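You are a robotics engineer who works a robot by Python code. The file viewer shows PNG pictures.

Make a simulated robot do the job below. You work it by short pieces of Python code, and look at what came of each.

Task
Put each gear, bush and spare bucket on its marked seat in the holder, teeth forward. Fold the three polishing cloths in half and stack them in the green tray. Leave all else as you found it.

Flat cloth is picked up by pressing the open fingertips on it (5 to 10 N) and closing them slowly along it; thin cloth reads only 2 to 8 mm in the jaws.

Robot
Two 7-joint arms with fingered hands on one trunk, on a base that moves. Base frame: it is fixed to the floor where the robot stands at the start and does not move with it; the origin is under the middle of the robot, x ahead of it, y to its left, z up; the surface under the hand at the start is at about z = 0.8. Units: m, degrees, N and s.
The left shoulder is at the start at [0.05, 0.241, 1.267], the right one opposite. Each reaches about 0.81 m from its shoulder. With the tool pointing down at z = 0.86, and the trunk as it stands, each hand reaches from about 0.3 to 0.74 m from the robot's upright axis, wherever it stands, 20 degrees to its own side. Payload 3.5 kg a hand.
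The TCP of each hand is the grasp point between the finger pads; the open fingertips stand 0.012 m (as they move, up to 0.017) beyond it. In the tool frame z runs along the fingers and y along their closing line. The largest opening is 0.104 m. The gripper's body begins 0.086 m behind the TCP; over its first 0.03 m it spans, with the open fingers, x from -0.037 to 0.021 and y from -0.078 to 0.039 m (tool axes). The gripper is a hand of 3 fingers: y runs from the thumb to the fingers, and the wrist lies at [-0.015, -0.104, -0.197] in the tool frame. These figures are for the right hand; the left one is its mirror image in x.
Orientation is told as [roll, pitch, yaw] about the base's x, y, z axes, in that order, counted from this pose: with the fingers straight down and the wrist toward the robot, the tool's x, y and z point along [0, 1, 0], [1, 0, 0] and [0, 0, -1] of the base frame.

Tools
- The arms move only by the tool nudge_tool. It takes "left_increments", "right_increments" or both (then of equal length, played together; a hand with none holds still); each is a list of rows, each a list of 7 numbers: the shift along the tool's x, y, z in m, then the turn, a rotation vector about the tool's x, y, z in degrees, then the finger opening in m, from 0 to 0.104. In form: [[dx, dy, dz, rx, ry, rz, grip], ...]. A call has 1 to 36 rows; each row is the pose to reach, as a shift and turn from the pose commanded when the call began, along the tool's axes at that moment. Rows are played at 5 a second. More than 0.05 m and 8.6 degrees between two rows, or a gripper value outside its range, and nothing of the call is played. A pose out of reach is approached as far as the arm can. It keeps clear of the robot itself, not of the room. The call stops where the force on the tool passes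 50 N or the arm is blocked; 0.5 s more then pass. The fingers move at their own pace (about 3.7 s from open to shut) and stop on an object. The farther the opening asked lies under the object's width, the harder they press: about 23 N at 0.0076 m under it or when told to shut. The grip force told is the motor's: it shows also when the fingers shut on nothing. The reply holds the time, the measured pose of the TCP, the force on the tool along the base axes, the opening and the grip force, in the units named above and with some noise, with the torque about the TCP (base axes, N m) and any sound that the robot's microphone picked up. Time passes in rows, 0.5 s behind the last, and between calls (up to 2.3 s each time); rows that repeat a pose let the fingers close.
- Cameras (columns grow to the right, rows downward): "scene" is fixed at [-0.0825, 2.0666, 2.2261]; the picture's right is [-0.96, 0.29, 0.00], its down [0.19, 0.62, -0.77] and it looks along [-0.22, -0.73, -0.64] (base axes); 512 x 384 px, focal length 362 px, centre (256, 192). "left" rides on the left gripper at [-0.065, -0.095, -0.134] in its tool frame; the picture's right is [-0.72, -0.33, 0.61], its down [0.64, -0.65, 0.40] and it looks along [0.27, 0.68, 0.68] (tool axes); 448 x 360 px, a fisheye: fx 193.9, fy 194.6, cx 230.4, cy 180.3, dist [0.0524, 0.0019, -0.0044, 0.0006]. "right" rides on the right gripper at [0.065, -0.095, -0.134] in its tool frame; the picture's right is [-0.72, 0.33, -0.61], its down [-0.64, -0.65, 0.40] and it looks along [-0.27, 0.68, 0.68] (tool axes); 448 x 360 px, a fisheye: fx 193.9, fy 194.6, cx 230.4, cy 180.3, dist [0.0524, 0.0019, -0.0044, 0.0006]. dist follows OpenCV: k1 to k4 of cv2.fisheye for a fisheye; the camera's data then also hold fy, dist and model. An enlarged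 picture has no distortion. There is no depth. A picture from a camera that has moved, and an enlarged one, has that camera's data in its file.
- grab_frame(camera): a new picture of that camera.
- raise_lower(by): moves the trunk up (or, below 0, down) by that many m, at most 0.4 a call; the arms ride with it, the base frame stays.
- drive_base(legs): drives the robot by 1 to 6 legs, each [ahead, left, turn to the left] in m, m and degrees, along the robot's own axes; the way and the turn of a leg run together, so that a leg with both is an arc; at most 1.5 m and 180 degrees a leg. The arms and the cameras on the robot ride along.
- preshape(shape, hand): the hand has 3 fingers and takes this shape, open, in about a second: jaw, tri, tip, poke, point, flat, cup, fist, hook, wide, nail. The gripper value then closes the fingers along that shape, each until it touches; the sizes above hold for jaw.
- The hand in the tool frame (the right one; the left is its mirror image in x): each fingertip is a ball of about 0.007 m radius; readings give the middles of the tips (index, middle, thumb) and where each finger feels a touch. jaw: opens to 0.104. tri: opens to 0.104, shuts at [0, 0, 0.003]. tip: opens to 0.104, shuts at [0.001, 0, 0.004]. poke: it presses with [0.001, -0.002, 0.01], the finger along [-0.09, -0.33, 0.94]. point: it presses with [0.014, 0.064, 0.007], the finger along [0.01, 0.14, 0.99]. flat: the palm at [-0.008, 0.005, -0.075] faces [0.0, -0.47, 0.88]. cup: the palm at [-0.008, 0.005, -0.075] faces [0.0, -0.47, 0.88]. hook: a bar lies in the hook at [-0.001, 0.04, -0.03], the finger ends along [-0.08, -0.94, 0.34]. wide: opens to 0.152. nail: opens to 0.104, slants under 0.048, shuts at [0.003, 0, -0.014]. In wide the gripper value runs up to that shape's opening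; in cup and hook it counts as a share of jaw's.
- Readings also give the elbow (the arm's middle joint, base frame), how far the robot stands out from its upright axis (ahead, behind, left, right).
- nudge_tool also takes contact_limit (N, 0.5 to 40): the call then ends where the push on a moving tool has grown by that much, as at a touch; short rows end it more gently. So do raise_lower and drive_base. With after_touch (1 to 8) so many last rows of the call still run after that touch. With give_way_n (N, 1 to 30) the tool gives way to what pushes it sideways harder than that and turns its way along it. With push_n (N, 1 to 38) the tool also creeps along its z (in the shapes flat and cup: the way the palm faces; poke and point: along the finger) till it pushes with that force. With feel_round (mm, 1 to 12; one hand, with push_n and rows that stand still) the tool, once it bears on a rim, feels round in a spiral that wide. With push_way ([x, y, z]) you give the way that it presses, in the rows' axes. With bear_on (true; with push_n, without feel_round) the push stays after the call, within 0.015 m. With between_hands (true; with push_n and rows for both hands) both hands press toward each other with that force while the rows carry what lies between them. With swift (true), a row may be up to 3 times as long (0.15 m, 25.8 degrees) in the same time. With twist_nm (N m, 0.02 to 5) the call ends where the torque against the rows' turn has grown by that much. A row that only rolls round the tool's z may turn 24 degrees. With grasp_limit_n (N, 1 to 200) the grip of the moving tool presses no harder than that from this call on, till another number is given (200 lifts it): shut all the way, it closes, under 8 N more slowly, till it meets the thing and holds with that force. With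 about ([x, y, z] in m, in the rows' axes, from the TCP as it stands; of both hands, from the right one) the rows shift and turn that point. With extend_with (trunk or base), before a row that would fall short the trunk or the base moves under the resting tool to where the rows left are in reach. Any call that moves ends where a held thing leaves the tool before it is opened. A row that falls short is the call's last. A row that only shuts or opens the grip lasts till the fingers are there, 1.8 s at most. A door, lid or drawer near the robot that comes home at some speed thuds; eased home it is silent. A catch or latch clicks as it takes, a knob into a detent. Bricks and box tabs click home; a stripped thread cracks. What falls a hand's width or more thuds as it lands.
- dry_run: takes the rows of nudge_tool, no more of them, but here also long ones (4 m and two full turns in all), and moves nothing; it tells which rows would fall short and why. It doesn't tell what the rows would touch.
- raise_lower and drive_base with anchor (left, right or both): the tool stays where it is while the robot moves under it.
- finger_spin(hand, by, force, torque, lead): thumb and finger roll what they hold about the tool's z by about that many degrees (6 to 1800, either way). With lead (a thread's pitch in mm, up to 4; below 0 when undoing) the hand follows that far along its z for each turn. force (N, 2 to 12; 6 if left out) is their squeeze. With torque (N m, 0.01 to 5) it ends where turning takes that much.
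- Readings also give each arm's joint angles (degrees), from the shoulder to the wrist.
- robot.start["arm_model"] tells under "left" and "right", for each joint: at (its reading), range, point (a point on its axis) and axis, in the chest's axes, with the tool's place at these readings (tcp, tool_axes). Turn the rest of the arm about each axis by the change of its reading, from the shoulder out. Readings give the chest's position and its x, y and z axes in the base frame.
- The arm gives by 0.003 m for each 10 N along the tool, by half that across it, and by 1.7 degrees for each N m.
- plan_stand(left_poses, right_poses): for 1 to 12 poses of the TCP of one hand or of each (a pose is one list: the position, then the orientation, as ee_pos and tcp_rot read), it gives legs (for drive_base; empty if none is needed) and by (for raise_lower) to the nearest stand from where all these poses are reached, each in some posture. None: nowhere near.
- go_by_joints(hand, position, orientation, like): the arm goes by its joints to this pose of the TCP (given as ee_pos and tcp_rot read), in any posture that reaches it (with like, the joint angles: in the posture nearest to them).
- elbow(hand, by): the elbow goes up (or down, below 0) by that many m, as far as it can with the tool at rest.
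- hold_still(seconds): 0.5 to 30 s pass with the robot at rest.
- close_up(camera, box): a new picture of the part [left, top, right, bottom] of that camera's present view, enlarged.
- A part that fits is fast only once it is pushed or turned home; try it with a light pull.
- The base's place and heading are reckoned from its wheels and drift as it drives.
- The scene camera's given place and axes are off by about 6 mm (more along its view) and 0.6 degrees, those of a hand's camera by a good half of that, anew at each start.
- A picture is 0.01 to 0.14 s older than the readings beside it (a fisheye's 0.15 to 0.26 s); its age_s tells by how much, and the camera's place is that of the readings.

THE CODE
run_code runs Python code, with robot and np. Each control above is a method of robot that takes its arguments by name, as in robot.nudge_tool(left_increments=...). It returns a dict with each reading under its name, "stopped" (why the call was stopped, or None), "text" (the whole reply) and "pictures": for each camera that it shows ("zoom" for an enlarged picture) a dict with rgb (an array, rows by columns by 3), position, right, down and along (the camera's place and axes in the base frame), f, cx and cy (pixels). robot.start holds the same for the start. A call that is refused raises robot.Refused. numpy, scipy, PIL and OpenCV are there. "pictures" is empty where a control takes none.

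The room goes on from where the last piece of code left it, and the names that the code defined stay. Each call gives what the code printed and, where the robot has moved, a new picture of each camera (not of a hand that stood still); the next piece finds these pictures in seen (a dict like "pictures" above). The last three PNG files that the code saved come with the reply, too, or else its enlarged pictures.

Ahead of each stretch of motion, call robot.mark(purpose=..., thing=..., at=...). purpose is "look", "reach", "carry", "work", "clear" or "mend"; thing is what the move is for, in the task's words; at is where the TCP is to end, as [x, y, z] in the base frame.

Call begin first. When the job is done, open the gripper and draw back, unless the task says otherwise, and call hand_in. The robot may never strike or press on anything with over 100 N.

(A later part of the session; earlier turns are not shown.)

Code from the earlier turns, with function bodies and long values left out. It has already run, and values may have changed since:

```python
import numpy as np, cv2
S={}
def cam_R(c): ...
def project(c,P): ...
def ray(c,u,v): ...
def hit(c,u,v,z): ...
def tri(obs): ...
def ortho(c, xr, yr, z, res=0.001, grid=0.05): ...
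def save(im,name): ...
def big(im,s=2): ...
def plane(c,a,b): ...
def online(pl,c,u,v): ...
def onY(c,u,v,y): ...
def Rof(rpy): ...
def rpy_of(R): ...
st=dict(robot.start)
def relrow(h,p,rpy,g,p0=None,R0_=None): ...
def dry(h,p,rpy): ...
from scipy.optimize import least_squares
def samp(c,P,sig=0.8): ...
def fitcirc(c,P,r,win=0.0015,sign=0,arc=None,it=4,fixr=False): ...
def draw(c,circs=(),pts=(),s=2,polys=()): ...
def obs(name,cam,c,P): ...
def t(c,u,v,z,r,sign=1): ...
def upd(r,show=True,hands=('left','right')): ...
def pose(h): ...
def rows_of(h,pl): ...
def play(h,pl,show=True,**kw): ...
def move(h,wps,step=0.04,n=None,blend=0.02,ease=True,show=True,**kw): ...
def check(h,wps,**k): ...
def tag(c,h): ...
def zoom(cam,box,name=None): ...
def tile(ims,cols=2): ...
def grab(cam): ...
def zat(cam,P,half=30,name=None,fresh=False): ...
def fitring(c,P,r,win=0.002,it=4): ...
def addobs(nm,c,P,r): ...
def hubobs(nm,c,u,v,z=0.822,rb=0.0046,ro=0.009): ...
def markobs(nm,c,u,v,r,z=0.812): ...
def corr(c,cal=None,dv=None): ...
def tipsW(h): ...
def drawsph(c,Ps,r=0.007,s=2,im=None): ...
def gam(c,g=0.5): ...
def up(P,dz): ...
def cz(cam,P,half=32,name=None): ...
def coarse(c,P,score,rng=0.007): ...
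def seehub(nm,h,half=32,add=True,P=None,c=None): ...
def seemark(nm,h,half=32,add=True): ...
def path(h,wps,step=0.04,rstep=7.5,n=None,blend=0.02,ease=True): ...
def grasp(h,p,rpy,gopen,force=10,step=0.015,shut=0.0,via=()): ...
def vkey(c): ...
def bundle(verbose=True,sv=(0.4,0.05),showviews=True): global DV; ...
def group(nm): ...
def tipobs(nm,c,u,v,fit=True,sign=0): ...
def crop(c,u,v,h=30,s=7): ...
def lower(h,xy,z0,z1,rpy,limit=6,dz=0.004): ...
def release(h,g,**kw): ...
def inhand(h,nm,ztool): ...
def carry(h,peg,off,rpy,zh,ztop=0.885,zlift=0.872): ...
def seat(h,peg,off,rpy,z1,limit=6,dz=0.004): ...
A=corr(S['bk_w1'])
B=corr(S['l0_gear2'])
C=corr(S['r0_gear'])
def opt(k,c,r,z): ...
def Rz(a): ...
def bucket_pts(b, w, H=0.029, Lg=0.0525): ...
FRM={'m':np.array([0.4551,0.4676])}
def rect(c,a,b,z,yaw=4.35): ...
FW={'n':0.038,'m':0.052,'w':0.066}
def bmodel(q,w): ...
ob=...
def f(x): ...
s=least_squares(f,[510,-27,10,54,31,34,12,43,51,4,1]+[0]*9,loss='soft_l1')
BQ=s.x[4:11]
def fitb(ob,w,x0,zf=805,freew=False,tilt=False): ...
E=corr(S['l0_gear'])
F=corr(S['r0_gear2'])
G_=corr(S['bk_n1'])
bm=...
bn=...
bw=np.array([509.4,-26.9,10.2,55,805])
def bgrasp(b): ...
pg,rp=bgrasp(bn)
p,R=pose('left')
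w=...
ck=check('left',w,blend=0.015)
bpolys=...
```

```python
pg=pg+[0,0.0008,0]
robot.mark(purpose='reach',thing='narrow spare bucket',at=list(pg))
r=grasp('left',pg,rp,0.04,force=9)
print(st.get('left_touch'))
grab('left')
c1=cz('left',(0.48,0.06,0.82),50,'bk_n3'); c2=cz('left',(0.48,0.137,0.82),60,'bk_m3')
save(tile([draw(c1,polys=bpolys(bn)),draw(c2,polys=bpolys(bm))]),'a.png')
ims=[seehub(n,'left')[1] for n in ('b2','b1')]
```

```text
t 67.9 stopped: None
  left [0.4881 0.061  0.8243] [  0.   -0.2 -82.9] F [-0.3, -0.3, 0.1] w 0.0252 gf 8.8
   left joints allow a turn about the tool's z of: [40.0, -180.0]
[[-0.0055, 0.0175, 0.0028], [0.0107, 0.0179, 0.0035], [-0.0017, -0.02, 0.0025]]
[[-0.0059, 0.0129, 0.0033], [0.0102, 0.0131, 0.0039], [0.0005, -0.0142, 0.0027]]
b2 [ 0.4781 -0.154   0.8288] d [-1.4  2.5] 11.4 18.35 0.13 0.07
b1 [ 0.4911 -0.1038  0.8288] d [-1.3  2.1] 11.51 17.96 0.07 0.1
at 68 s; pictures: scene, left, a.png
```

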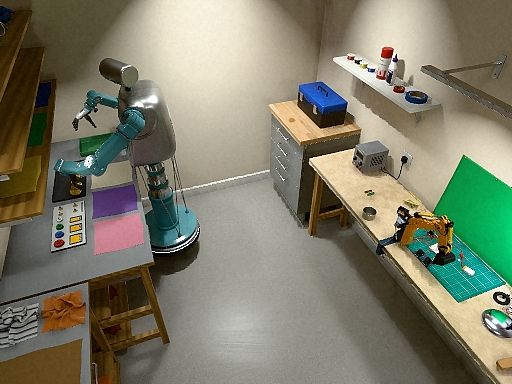

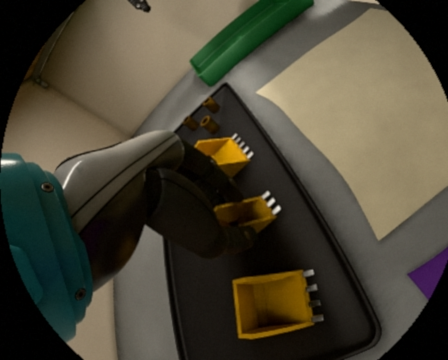

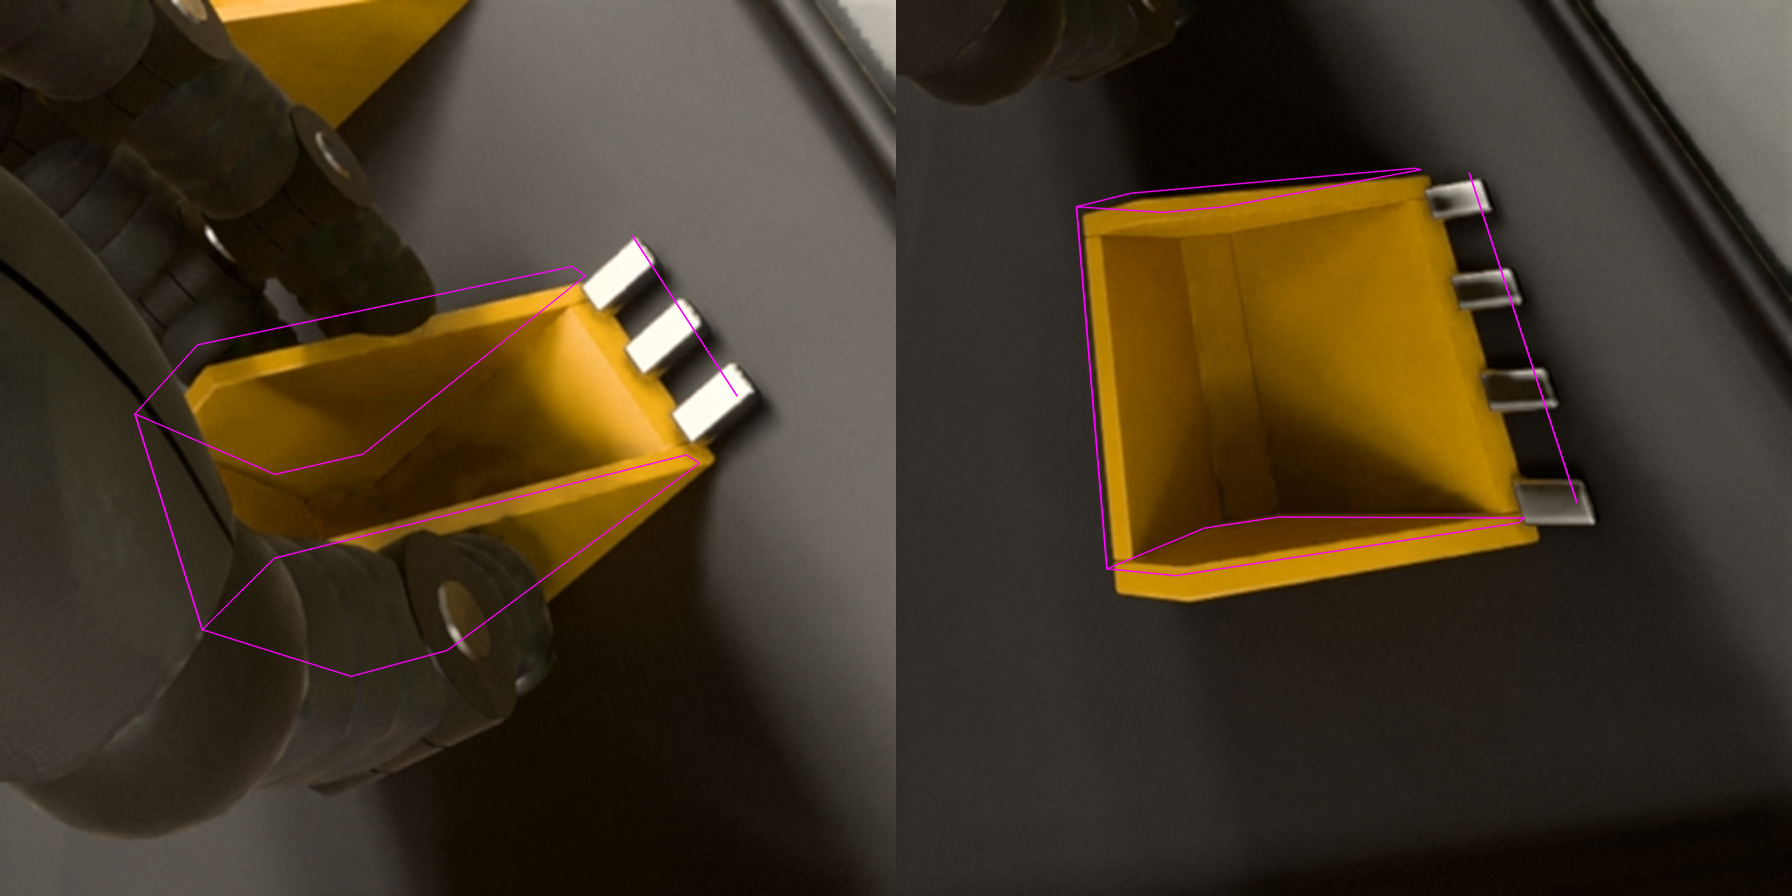

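```python
HELD=[('left',0,1.65,0.8),('left',1,1.1,0.8)]
bundle()
c1=corr(S['bk_n3']);c2=corr(S['bk_m3'])
bn=fitb([(c1,'peakR',208/2,366/2),(c1,'toothR',637/2,238/2),(c1,'toothL',752/2,388/2),(c1,'lipL',714/2,459/2)],27,bn[:3],freew=True)
bm=fitb([(c2,k,(u-896)/2,v/2) for k,u,v in [('backR',1084,214),('backL',1117,592),('peakL',1191,602),('toothR',1480,180),('toothL',1596,523),('lipL',1539,540)]],41,bm[:3],freew=True)
def b_in_tool(b,h='left'):
    p,R=pose(h); return R.T@(np.array([b[0],b[1],b[4]])/1000-p),b[2]-rpy_of(R)[2],b[3]
def b_now(bt,h='left'):
    p,R=pose(h); q=(p+R@bt[0])*1000; return np.array([q[0],q[1],rpy_of(R)[2]+bt[1],bt[2],q[2]])
def b_target(bt,cen,fyaw,zb):
    yaw=fyaw-bt[1]; back=np.r_[cen,zb]+Rz(fyaw)@np.array([BQ[4]/2000+0.0004,0,0])
    return back-Rof((0,0,yaw))@bt[0],(0,0,yaw)
bt=b_in_tool(bn); print(bt)
tg,rpt=b_target(bt,FRM['n'],4.35,0.8132+0.018); print(tg,rpt)
p,R=pose('left')
w=[([p[0],p[1],0.876],rp,None),([p[0]-0.003,p[1]+0.04,0.886],rp,None),([tg[0],tg[1]-0.03,0.884],rpt,None),([tg[0],tg[1],0.87],rpt,None),(tg,rpt,None)]
ck=check('left',w,blend=0.015); print(ck)
if ck.startswith('every'):
    robot.mark(purpose='carry',thing='narrow spare bucket',at=[tg[0],tg[1],0.831])
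    move('left',w,blend=0.015); grab('left')
    c1=cz('left',pose('left')[0]+[-0.008,0,-0.015],52,'bk_n4'); c2=cz('left',np.r_[FRM['m'],0.818],56,'f4_m')
    fp=lambda k:[rect(FRM[k],0.0625,FW[k],0.818),rect(FRM[k],0.0545,FW[k]-0.008,0.818)]
    save(tile([draw(c1,polys=bpolys(b_now(bt))+fp('n')),draw(c2,polys=fp('m'))]),'a.png')
```

```text
rms 0.35
left [ 2.83  1.77  0.89 -0.18 -0.16 -0.29] sd [0.55 0.44 0.59 0.07 0.04 0.06]
right [ 0.36 -0.07  2.34  0.33 -0.12 -0.24] sd [0.82 1.05 1.   0.15 0.09 0.09]
z [824.9 828.7 813.2 838.9 830.9] [0.5 0.6 0.6 0.6 0.6]
{'b1': (0.4931, -0.1046), 'b2': (0.4802, -0.1553), 'b3': (0.5304, -0.1582), 'b4': (0.5803, -0.1512), 'blue': (0.5627, 0.1483), 'green': (0.5725, -0.0863), 'mb': (0.5342, 0.5009), 'mg': (0.5388, 0.4408), 'mr': (0.5292, 0.5673), 'mw': (0.5431, 0.3858), 'p1': (0.5512, 0.2813), 'p2': (0.5474, 0.3306), 'p3': (0.4735, 0.2753), 'p4': (0.4697, 0.3245), 'red': (0.5698, -0.0215), 'tgb': (0.5354, 0.5019), 'tgg': (0.5401, 0.4412), 'tgr': (0.5297, 0.5685), 'tgw': (0.5444, 0.3855), 'tp1': (0.5525, 0.2798), 'tp2': (0.5488, 0.3296), 'tp3': (0.4728, 0.2738), 'tp4': (0.469, 0.3234), 'white': (0.5667, 0.0534)}
('left', 0.38, 0.25, 1.0) [ 0.17  0.04 -0.43  0.05 -0.01 -0.01]
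('left', 0.49, 0.06, 0.82) [ 0.3   0.05  0.07 -0.   -0.01  0.02]
('left', 0.54, 0.5, 0.9) [-0.18  0.02  0.55 -0.01 -0.   -0.05]
('left', 0.56, 0.14, 0.82) [ 0.13  0.42 -0.47 -0.03  0.    0.02]
('left', 0.56, 0.15, 0.83) [ 0.21  0.22 -4.78 -0.03 -0.    0.01]
('left', 0.56, 0.15, 0.89) [-0.18  1.25 -0.87  0.05  0.02  0.02]
('left', 0.57, -0.09, 0.85) [-0.38 -0.32 -0.27 -0.02  0.02 -0.01]
('left', 0.57, -0.02, 0.85) [ 0.05 -0.56  0.12 -0.02 -0.01 -0.01]
('left', 0.57, 0.05, 0.84) [-0.1   0.2   0.6  -0.   -0.01  0.01]
('right', 0.46, -0.14, 1.04) [-0.    0.01 -0.05 -0.    0.01  0.01]
bucket [505.5  65.5  10.7  27.5 805. ] res 0.7
bucket [502.9 136.   -9.7  41.8 805. ] res 1.0
(array([ 0.01786355, -0.00234799,  0.01924892]), np.float64(93.63074682285446), np.float64(27.46598238064053))
[0.46864246 0.39620948 0.85044892] (0, 0, np.float64(-89.28074682285447))
every row is in reach
t 70.9 stopped: None
  left [0.4689 0.3965 0.8501] [ -0.1  -0.1 -89.3] F [0.5, 0.1, 0.2] w 0.0252 gf 9.6
   left joints allow a turn about the tool's z of: [30.0, -50.0]
at 71 s; pictures: scene, left, a.png
```

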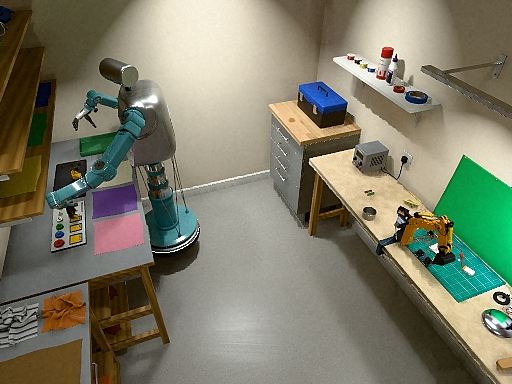

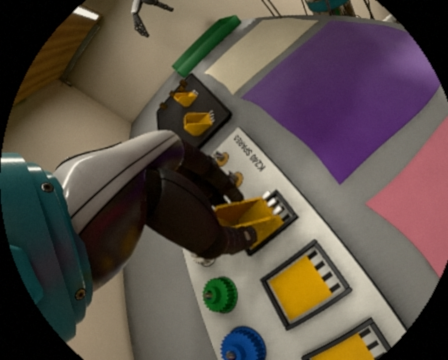

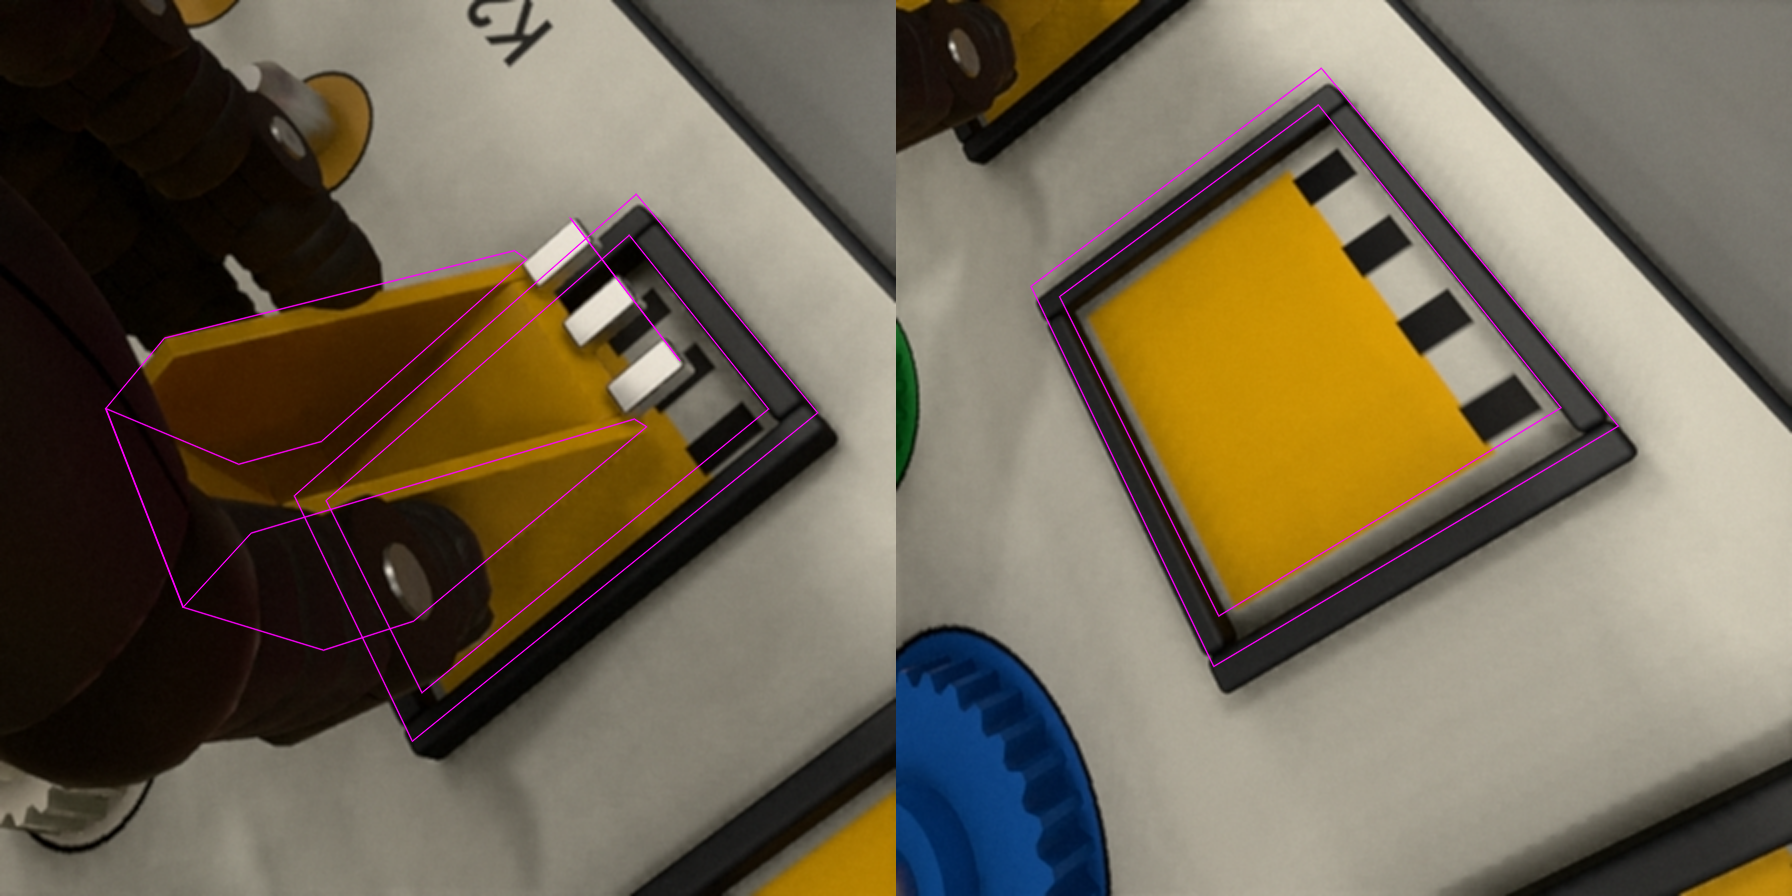

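```python
def fitframes(items,cen0,yaw0,ztop=0.818,free_z=True,it=4):
    # items: (camera, key); cen0: middle of the mid frame
    OFFY={'n':-0.071,'m':0,'w':0.085}
    x=np.array([cen0[0]*1000,cen0[1]*1000,yaw0,0.]); win=0.004
    def pts(x,k,side,ts,z):
        R=Rz(x[2]); a=0.0625/2; b=FW[k]/2
        n,tv,hn,ht=[((1,0),(0,1),a,b),((-1,0),(0,1),a,b),((0,1),(1,0),b,a),((0,-1),(1,0),b,a)][side]
        n=R@np.r_[n,0]; tv=R@np.r_[tv,0]; c=np.array([x[0]/1000,x[1]/1000,z+x[3]/1000])+R@np.array([0,OFFY[k],0])
        return c+n*hn+ts[:,None]*tv*(ht-0.003),n
    ts=np.linspace(-1,1,25)
    for _ in range(it):
        E=[]
        for c,k in items:
            for side in range(4):
                P,n=pts(x,k,side,ts,ztop); z=ztop if n@(P[12]-c['position'])>0 else ztop-0.0048
                P,n=pts(x,k,side,ts,z); ds=np.linspace(-win,win,81)
                f=lambda d:samp(c,P[:,None,:]+n*(ds+d)[None,:,None])
                o,i=f(0.0005),f(-0.0005); g=o.min(-1)-i.max(-1); j=g.argmax(1); uv=project(c,P)
                ok=(g.max(1)>2.5)&(uv.min(1)>5)&(uv.max(1)<443)
                # centre of the plateau
                gg=np.maximum(g-0.8*g.max(1,keepdims=True),0)*(np.abs(np.arange(81)[None]-j[:,None])*2*win/80<0.001)
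                dj=(gg*ds).sum(1)/np.maximum(gg.sum(1),1e-9)
                for m in np.where(ok)[0]: E.append((c,k,side,z,P[m]+n*dj[m]-c['position']))
        def res(x):
            r=[]
            for c,k,side,z,d in E:
                P,n=pts(x,k,side,np.zeros(1),z); q=c['position']+d*(P[0,2]-c['position'][2])/d[2]; r.append(n@(q-P[0])*1000)
            return np.r_[r,x[3]*(0.3 if free_z else 30)]
        s=least_squares(res,x,loss='cauchy',f_scale=0.25); x=s.x; win=max(win*0.5,0.0012)
    print('frames',x.round(2),'n',len(E),'med',np.median(np.abs(s.fun)).round(2))
    return {k:x[:2]/1000+(Rz(x[2])@np.array([0,OFFY[k],0]))[:2] for k in 'nmw'},x[2],x[3]/1000
FL,fy,fz=fitframes([(c1,'n'),(c2,'m')],FRM['m']+[0,0.002],4.35)
fitframes([(corr(S['f2_w']),'w'),(corr(S['f2_m']),'m')],FRM['m'],4.35)
fp=lambda k:[rect(FL[k],0.0625,FW[k],0.818+fz,fy),rect(FL[k],0.0545,FW[k]-0.008,0.818+fz,fy)]
b2=fitb([(c1,'peakR',166/2,338/2),(c1,'toothR',575/2,220/2),(c1,'toothL',684/2,362/2),(c1,'lipL',650/2,428/2)],27.5,b_now(bt)[:3],zf=b_now(bt)[4]); print(b_in_tool(b2),bt)
save(tile([draw(c1,polys=bpolys(b2)+fp('n')),draw(c2,polys=fp('m'))]),'a.png')
```

```text
frames [454.88 470.33   4.39   1.58] n 159 med 0.11
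frames [455.73 469.28   4.37   1.21] n 200 med 0.06
bucket [486.4 399.4   4.1  27.5 830.9] res 0.7
(array([ 0.017532  , -0.00269694,  0.01918554]), np.float64(93.38522746139027), np.float64(27.499495708346267)) (array([ 0.01786355, -0.00234799,  0.01924892]), np.float64(93.63074682285446), np.float64(27.46598238064053))
at 71 s; pictures: a.png
```

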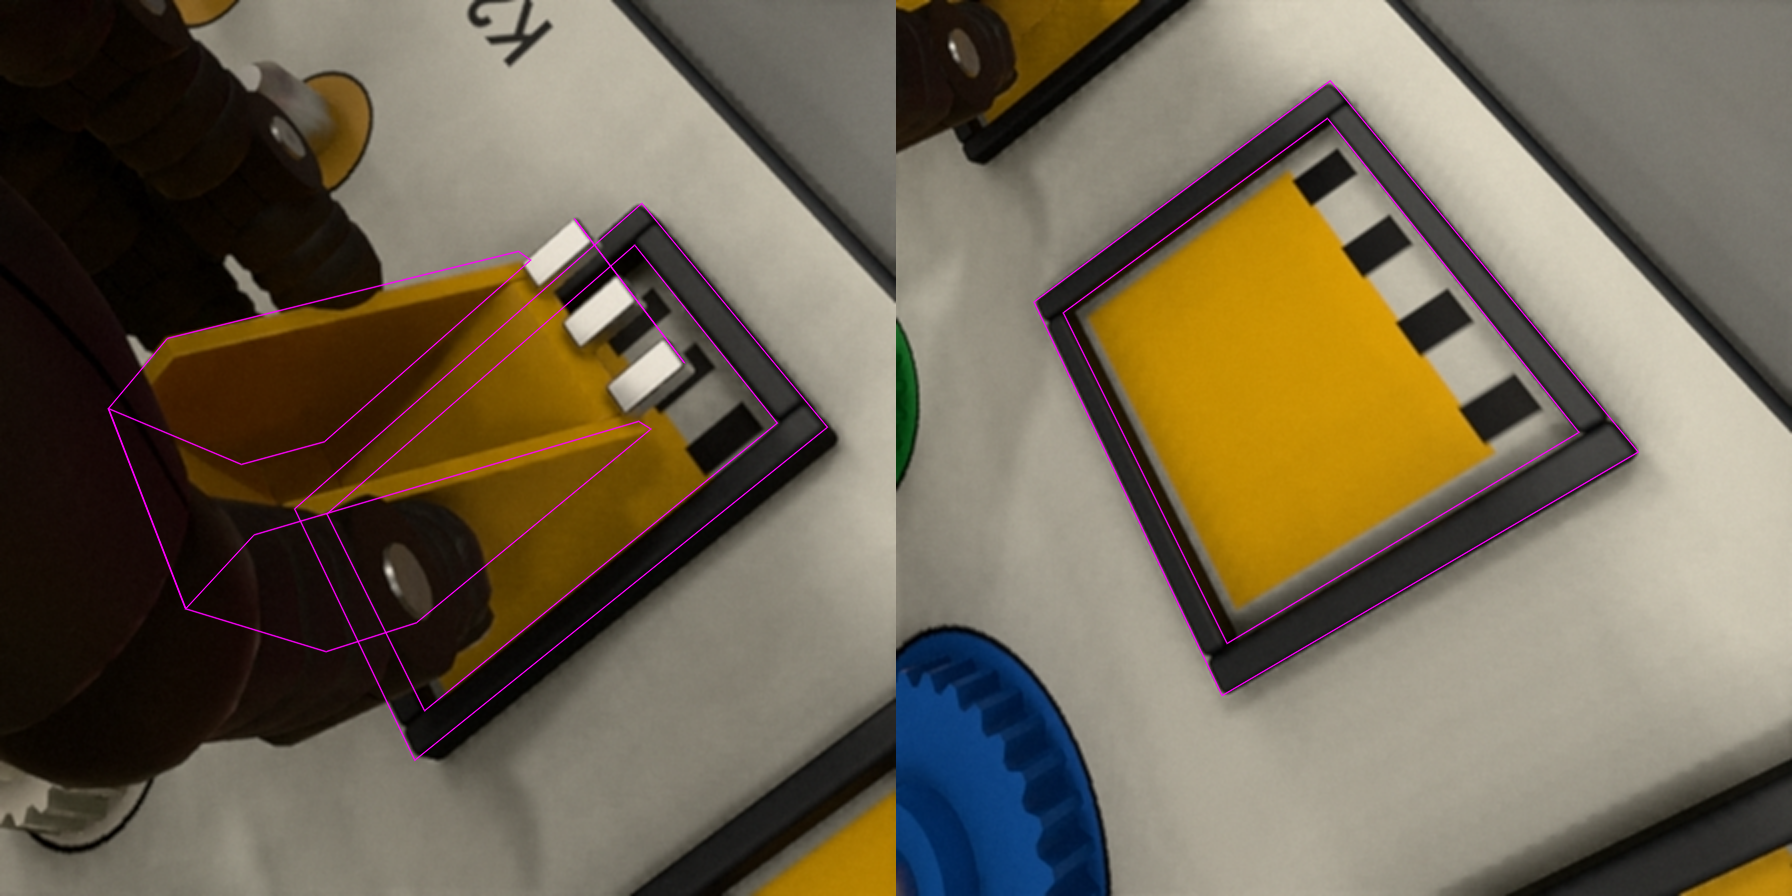

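```python
def seatb(bt,cen,fyaw,limit=5):
    tg,rpt=b_target(bt,cen,fyaw,0.8132-0.0022); p,R=pose('left'); print('corr mm',((tg-p)*1000).round(1),round(rpt[2]-rpy_of(R)[2],1))
    zs=np.r_[np.arange(p[2]-0.002,tg[2]+0.001,-0.0035),tg[2],tg[2]]
    return play('left',[(np.array([tg[0],tg[1],z]),Rof(rpt),0.0) for z in zs],contact_limit=limit)
bt=b_in_tool(b2)
seatb(bt,FL['n'],fy); grab('left')
c1=cz('left',pose('left')[0]+[-0.008,0,-0.012],52,'bk_n5'); save(big(gam(c1,0.7)['rgb']),'a.png')
```

```text
corr mm [ -0.1   2.  -19.9] 0.3
t 72.5 stopped: None
  left [0.4689 0.3978 0.8317] [ -0.1  -0.1 -89.3] F [-0.7, 0.5, 3.3] w 0.0255 gf 9.3
   left joints allow a turn about the tool's z of: [20.0, -50.0]
at 73 s; pictures: scene, left, a.png
```

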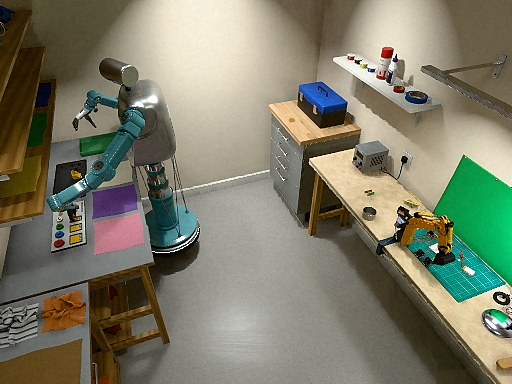

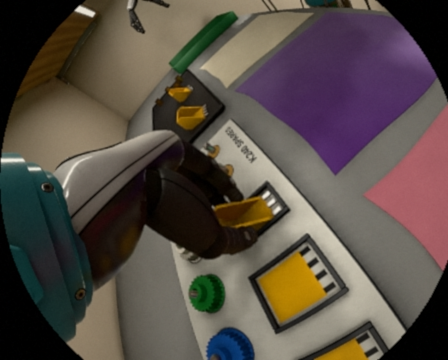

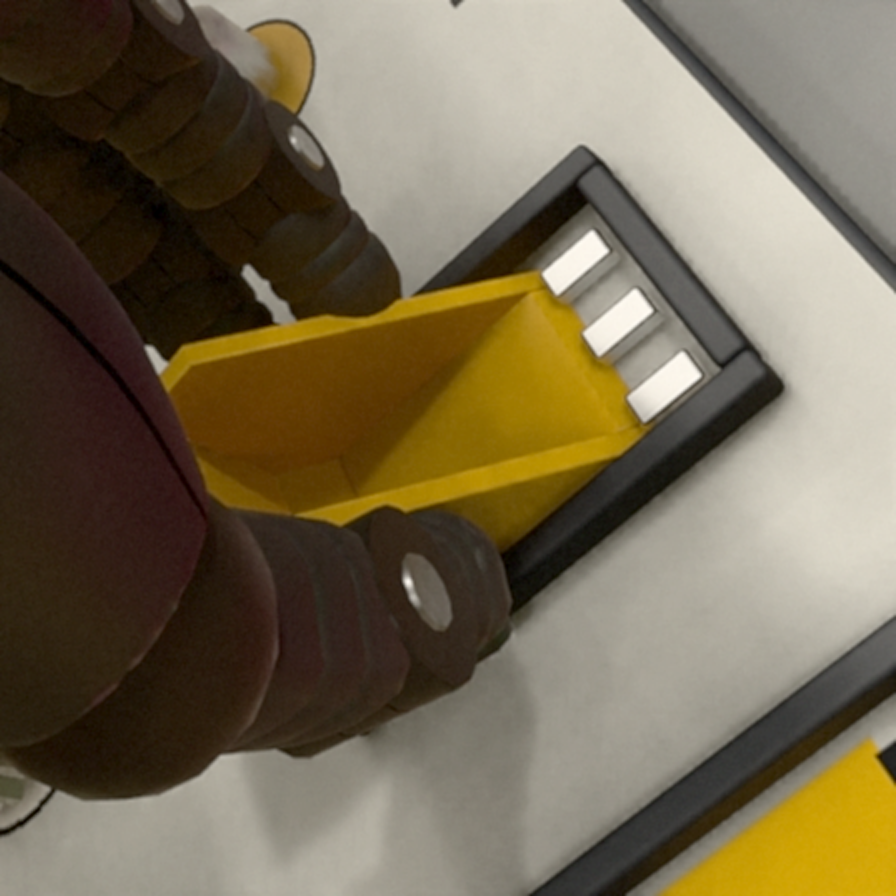

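```python
robot.mark(purpose='clear',thing='narrow spare bucket',at=[0.469,0.398,0.88])
release('left',0.038)
c2=corr(S['bk_w2'])
bw=fitb([(c2,k,(u-896)/2,v/2) for k,u,v in [('peakR',1177,355),('toothR',1467,287),('toothL',1620,464),('lipL',1595,516)]],55.5,bw[:3])
pg,rp=bgrasp(bw); p,R=pose('left'); rp0=(0,0,rpy_of(R)[2])
w=[([p[0],p[1],0.882],rp0,0.038),([0.49,0.01,0.886],rp,0.069),([pg[0],pg[1],0.878],rp,0.069),([pg[0],pg[1],0.862],rp,0.069)]
ck=check('left',w+[(pg,rp,0.069)],blend=0.015); print(ck)
if ck.startswith('every'):
    robot.mark(purpose='reach',thing='wide spare bucket',at=list(pg))
    r=move('left',w,blend=0.015); grab('left')
    c1=cz('left',(0.485,-0.03,0.82),55,'bk_w3'); save(draw(c1,polys=bpolys(bw)),'a.png')
```

```text
t 73.7 stopped: None
  left [0.4689 0.3977 0.8302] [ -0.1  -0.1 -89.3] F [-0.4, 0.8, 0.3] w 0.0367 gf 0.0
   left joints allow a turn about the tool's z of: [20.0, -50.0]
bucket [509.9 -24.6  10.3  55.5 805. ] res 0.6
every row is in reach
t 77.1 stopped: None
  left [ 0.4944 -0.0275  0.861 ] [  0.2   0.3 -79.5] F [0.5, 0.7, -0.1] w 0.0675 gf 0.0
   left joints allow a turn about the tool's z of: [40.0, -140.0]
at 77 s; pictures: scene, left, a.png
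```

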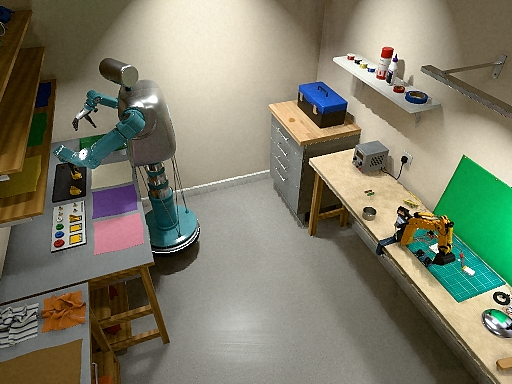

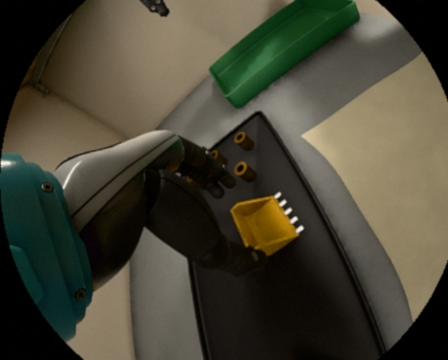

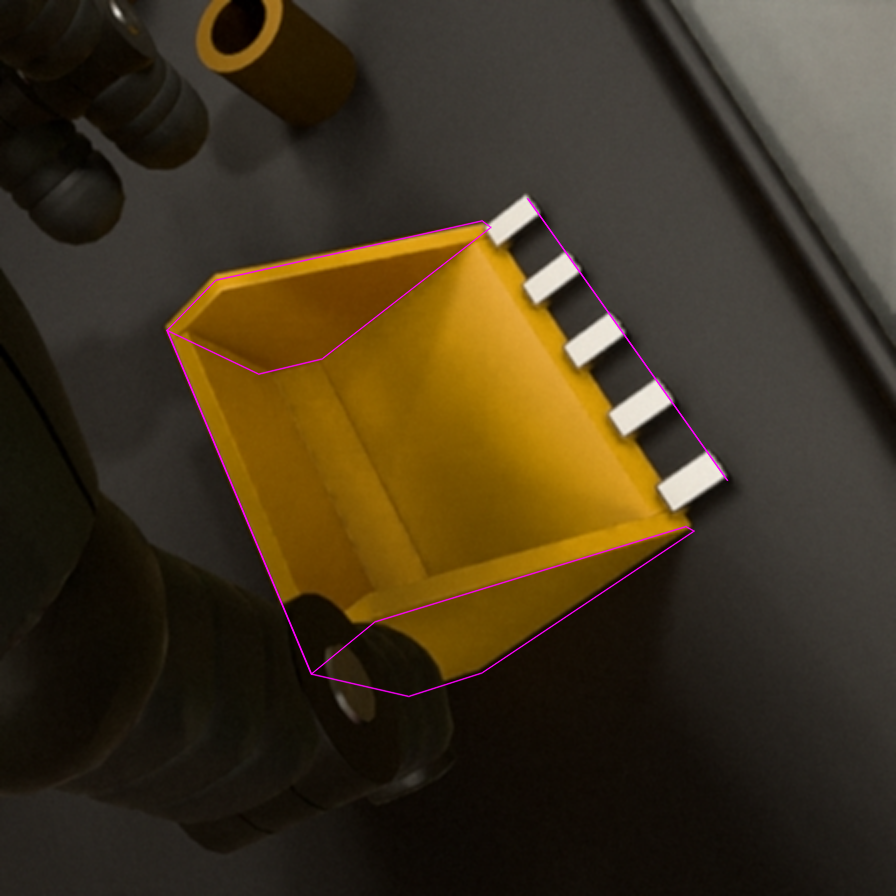

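```python
pg=pg+[0,-0.0005,0]
robot.mark(purpose='reach',thing='wide spare bucket',at=list(pg))
r=grasp('left',pg,rp,0.069,force=10)
print(st.get('left_touch'))
grab('left')
c1=cz('left',(0.482,-0.03,0.82),62,'bk_w4'); save(draw(c1,polys=bpolys(bw)),'a.png')
# where would the robot have to stand?
print(robot.plan_stand(left_poses=[[0.458,0.554,0.831,0,0,-86],[0.458,0.554,0.885,0,0,-86],[0.485,0.139,0.824,0,0,-100],[0.465,0.47,0.831,0,0,-86]],right_poses=[[0.549,0.33,0.83,0,0,30],[0.549,0.33,0.87,0,0,30],[0.58,-0.151,0.82,0,0,0]])['text'])
```

```text
t 79.8 stopped: None
  left [ 0.4932 -0.0278  0.8239] [  0.1  -0.1 -79.5] F [-0.4, -0.3, 0.2] w 0.0504 gf 10.0
   left joints allow a turn about the tool's z of: [30.0, -130.0]
[[-0.0056, 0.0318, 0.004], [0.0111, 0.0323, 0.0039], [0.0005, -0.0346, 0.0025]]
[[-0.0062, 0.0274, 0.004], [0.0112, 0.0265, 0.0044], [-0.0003, -0.0297, 0.003]]
legs: [[0.0, 0.3, 0.0]]
by: -0.1
at 80 s; pictures: scene, left, a.png
```

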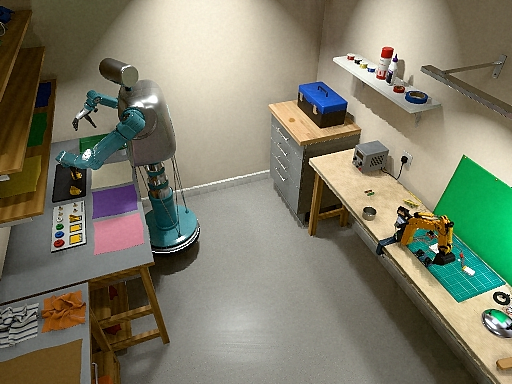

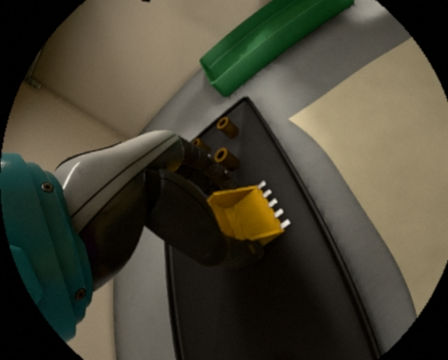

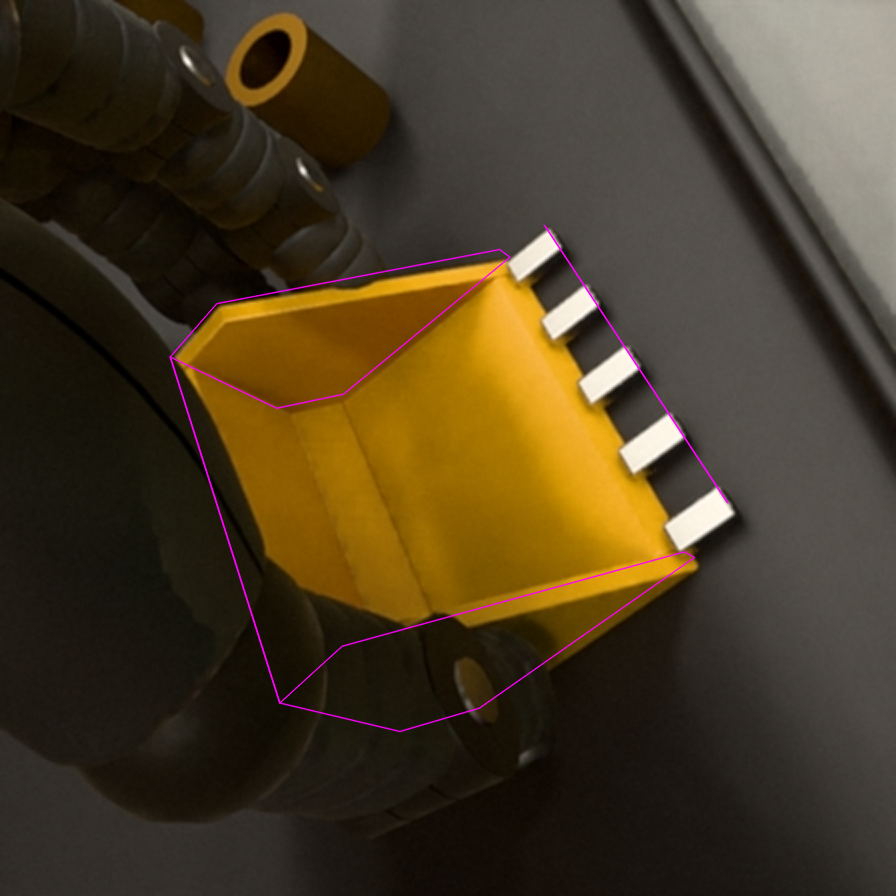

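```python
c1=corr(S['bk_w4'])
bw2=fitb([(c1,'backR',174/2,360/2),(c1,'peakR',218/2,304/2),(c1,'toothR',549/2,229/2),(c1,'toothL',735/2,513/2),(c1,'lipL',699/2,568/2)],55.5,bw[:3]); bt=b_in_tool(bw2); print(bt)
for b,dx in ((0.22,0.0),(0.24,0.01),(0.26,0.01)):
    print('--',b,dx)
    for h,p,y in [('left',(0.485,0.139,0.824),-100),('left',(0.458,0.554,0.83),-86),('right',(0.549,0.33,0.828),30),('right',(0.549,0.33,0.828),40),('right',(0.58,-0.151,0.82),0)]:
        print(h,p,y,dry(h,(p[0]+dx,p[1]-b,p[2]),(0,0,y)).split('\n')[0][:120])
grab('scene'); z=zoom('scene',[125,150,215,260],'s_base'); save(big(z['rgb']),'a.png')
```

```text
bucket [509.4 -23.6   9.8  55.5 805.2] res 1.4
(array([ 0.01669734, -0.00125428,  0.01873788]), np.float64(89.27526167714534), np.float64(55.53928729508007))
-- 0.22 0.0
left (0.485, 0.139, 0.824) -100 every row is in reach
left (0.458, 0.554, 0.83) -86 every row is in reach
right (0.549, 0.33, 0.828) 30 right hand would fall short: row 1 (row 1: the arm would meet the other arm; short by 0.113 m and 7.0 degrees; the last 
right (0.549, 0.33, 0.828) 40 right hand would fall short: row 1 (row 1: the arm would meet the other arm; short by 0.111 m and 10.0 degrees; the last
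right (0.58, -0.151, 0.82) 0 every row is in reach
-- 0.24 0.01
left (0.485, 0.139, 0.824) -100 left hand would fall short: row 1 (row 1: the arm is stretched; short by 0.008 m and 2.0 degrees; the last pose is in re
left (0.458, 0.554, 0.83) -86 every row is in reach
right (0.549, 0.33, 0.828) 30 right hand would fall short: row 1 (row 1: the arm would meet the other arm; short by 0.075 m and 5.0 degrees; the last 
right (0.549, 0.33, 0.828) 40 right hand would fall short: row 1 (row 1: the arm would meet the other arm; short by 0.067 m and 6.0 degrees; the last 
right (0.58, -0.151, 0.82) 0 every row is in reach
-- 0.26 0.01
left (0.485, 0.139, 0.824) -100 left hand would fall short: row 1 (row 1: the arm is stretched; short by 0.018 m and 4.0 degrees; the last pose is in re
left (0.458, 0.554, 0.83) -86 every row is in reach
right (0.549, 0.33, 0.828) 30 right hand would fall short: row 1 (row 1: the arm would meet the other arm; short by 0.047 m and 3.0 degrees; the last 
right (0.549, 0.33, 0.828) 40 right hand would fall short: row 1 (row 1: the arm would meet the other arm; short by 0.034 m and 3.0 degrees; the last 
right (0.58, -0.151, 0.82) 0 every row is in reach
at 80 s; pictures: scene, a.png
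```

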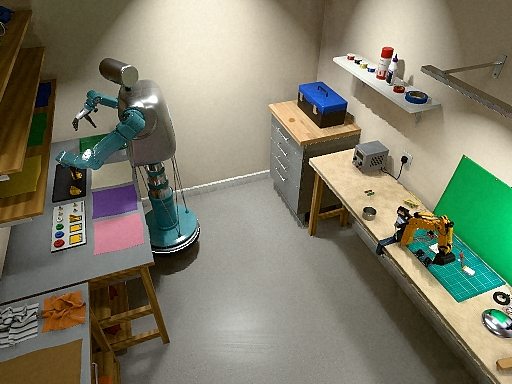

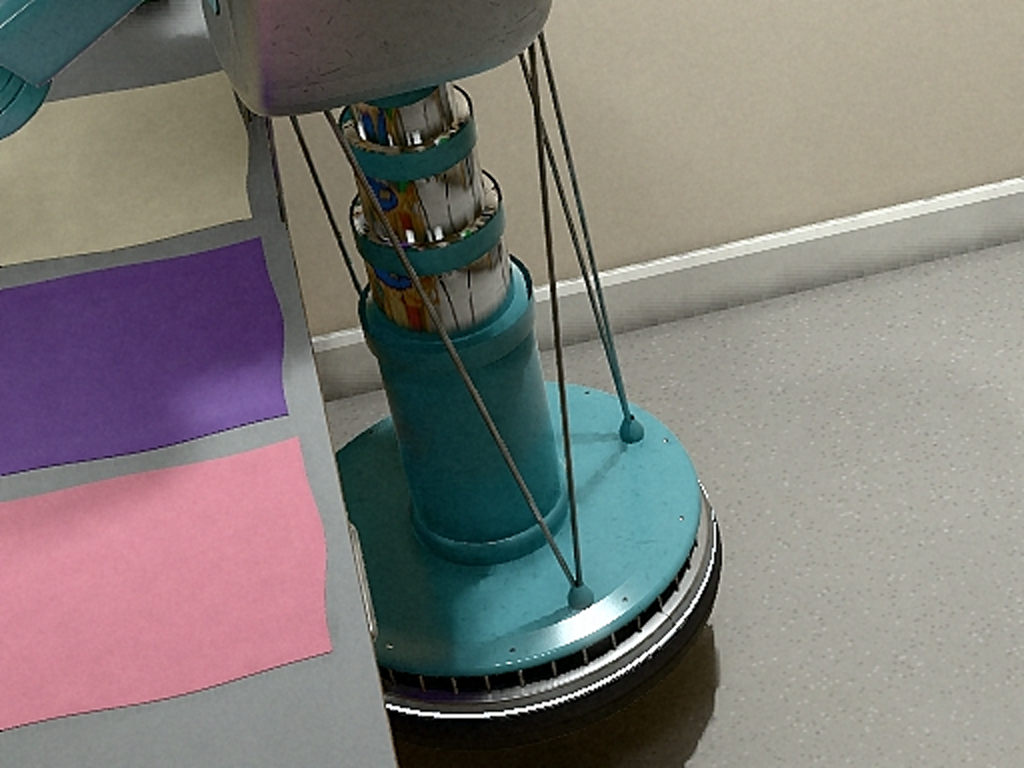

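```python
tg,rpt=b_target(bt,FL['w'],fy,0.8132+0.02)
robot.mark(purpose='carry',thing='wide spare bucket',at=[tg[0],tg[1],0.831])
p,R=pose('left')
move('left',[([p[0],p[1],0.876],rp,None),([p[0]-0.005,p[1]+0.04,0.888],rp,None),([0.47,0.20,0.888],rpt,None)],blend=0.015)
r=robot.drive_base(legs=[[-0.005,0.21,0]]); upd(r); print(st['robot x, y, heading'],st['chest position'])
```

```text
t 82.1 stopped: None
  left [0.4706 0.2007 0.8874] [ -0.1  -0.2 -85. ] F [-0.3, 0.2, 0.1] w 0.0504 gf 9.9
   left joints allow a turn about the tool's z of: [130.0, -200.0]
t 84.1 stopped: None
  left [0.4669 0.4108 0.8874] [ -0.2  -0.2 -85.3] F [-0.1, 0.7, -0.4] w 0.0504 gf 9.9
  right [ 0.3847 -0.0589  1.0102] [-0.1  0.  -0.4] F [0.4, 0.3, -0.6] w 0.1036 gf 0.0
[-0.0076, 0.2152, -0.5] [0.0254, 0.2133, 1.2688]
at 84 s; pictures: scene, right, left
```

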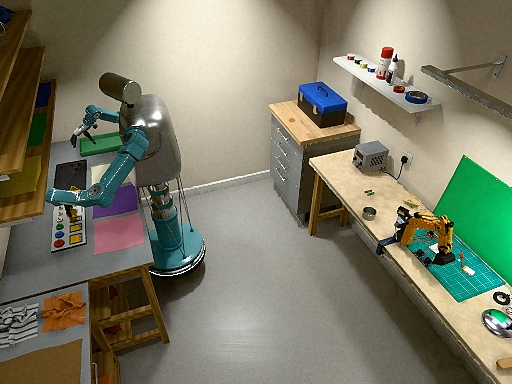

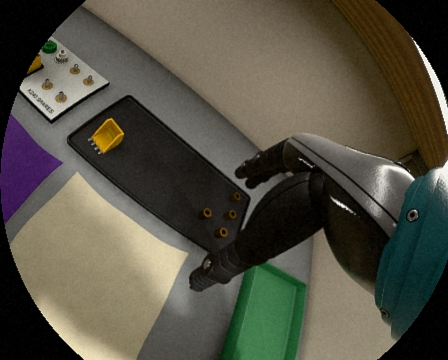

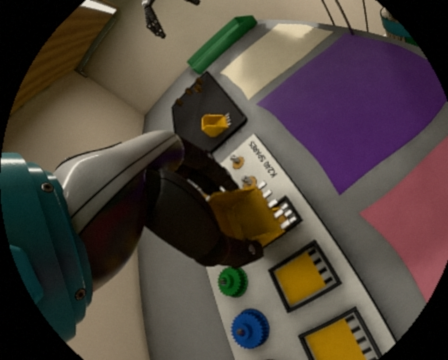

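```python
grab('left')
cm=cz('left',np.r_[FL['m'],0.818],48,'f5_m'); cw=cz('left',np.r_[FL['w'],0.818],50,'f5_w')
FL2,fy2,fz2=fitframes([(cm,'m'),(cw,'w')],FL['m'],fy)
fp=lambda k:[rect(FL2[k],0.0625,FW[k],0.818+fz2,fy2),rect(FL2[k],0.0545,FW[k]-0.008,0.818+fz2,fy2)]
save(tile([draw(cm,polys=fp('m')),draw(cw,polys=fp('w'))]),'a.png')
```

```text
frames [4.5603e+02 4.7170e+02 4.1100e+00 9.0000e-02] n 155 med 0.05
at 84 s; pictures: a.png
```

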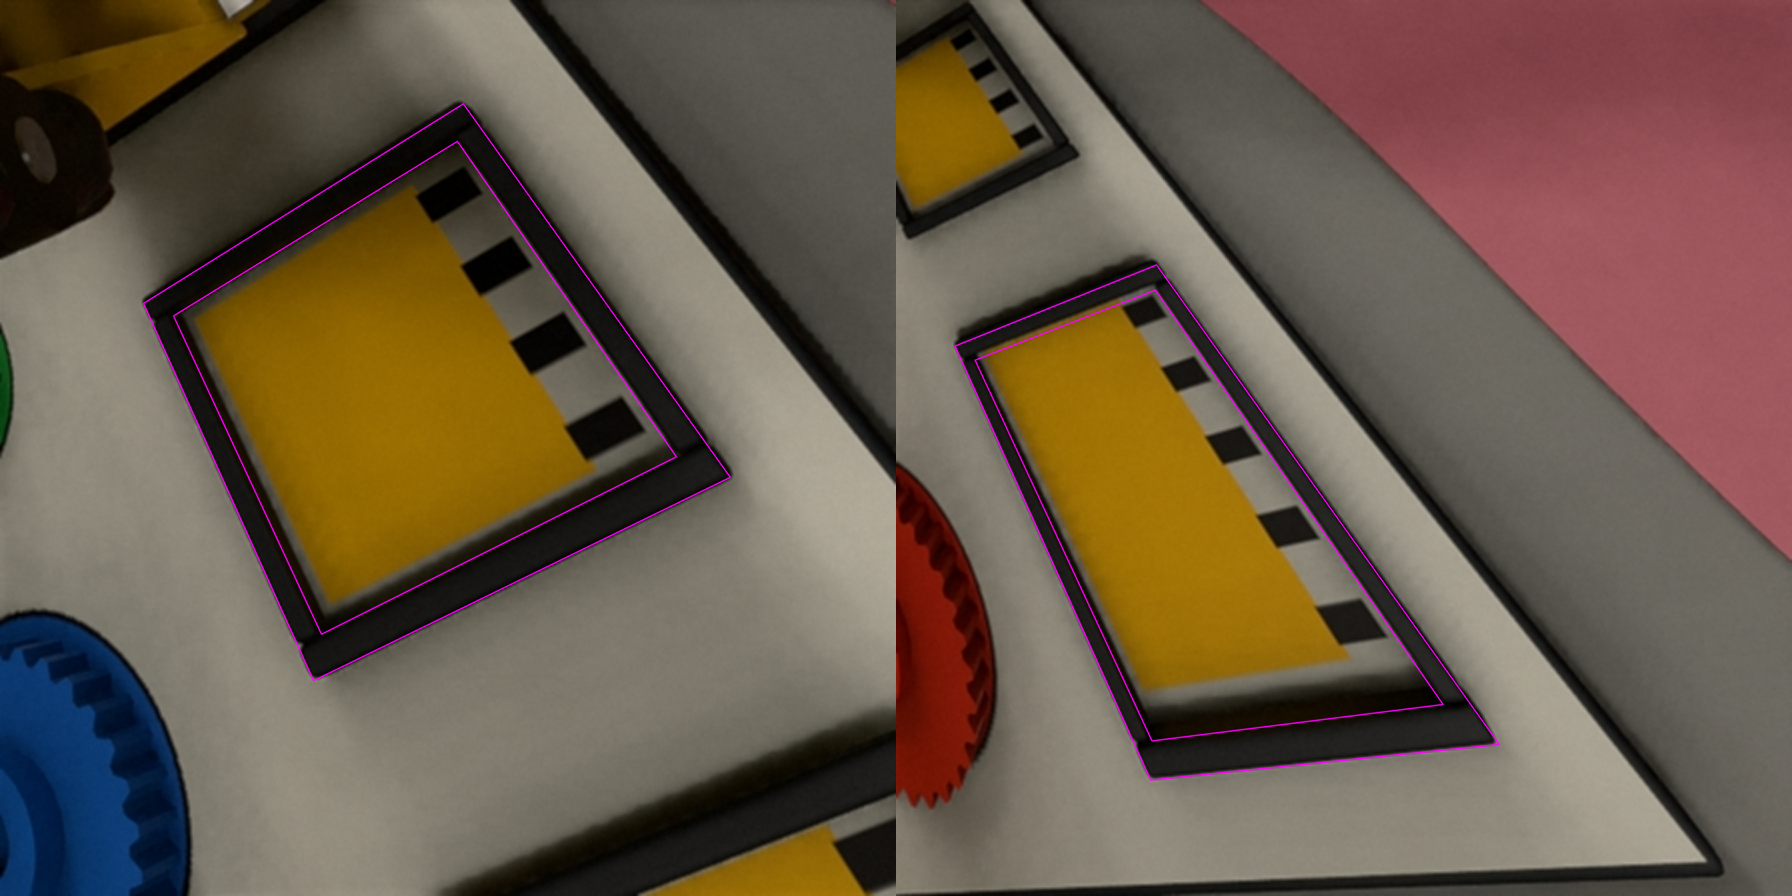

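```python
FL,fy=FL2,4.2
tg,rpt=b_target(bt,FL['w'],fy,0.8132+0.018)
robot.mark(purpose='carry',thing='wide spare bucket',at=[tg[0],tg[1],0.831])
move('left',[([tg[0],tg[1]-0.02,0.882],rpt,None),([tg[0],tg[1],0.868],rpt,None),(tg,rpt,None)],blend=0.015); grab('left')
c1=cz('left',pose('left')[0]+[-0.008,0,-0.02],66,'bk_w5'); c2=cz('left',np.r_[FL['m'],0.818],40,'f6_m')
FL2,fy2,fz2=fitframes([(c1,'w'),(c2,'m')],FL['m'],fy)
save(tile([draw(c1,polys=bpolys(b_now(bt))+fp('w')),draw(c2,polys=fp('m'))]),'a.png')
```

```text
t 85.7 stopped: None
  left [0.4594 0.5558 0.8501] [  0.    0.1 -85.2] F [-0.3, 0.1, 0.5] w 0.0504 gf 9.7
   left joints allow a turn about the tool's z of: [100.0, -40.0]
frames [455.34 471.59   4.03   1.77] n 90 med 0.03
at 86 s; pictures: scene, left, a.png
```

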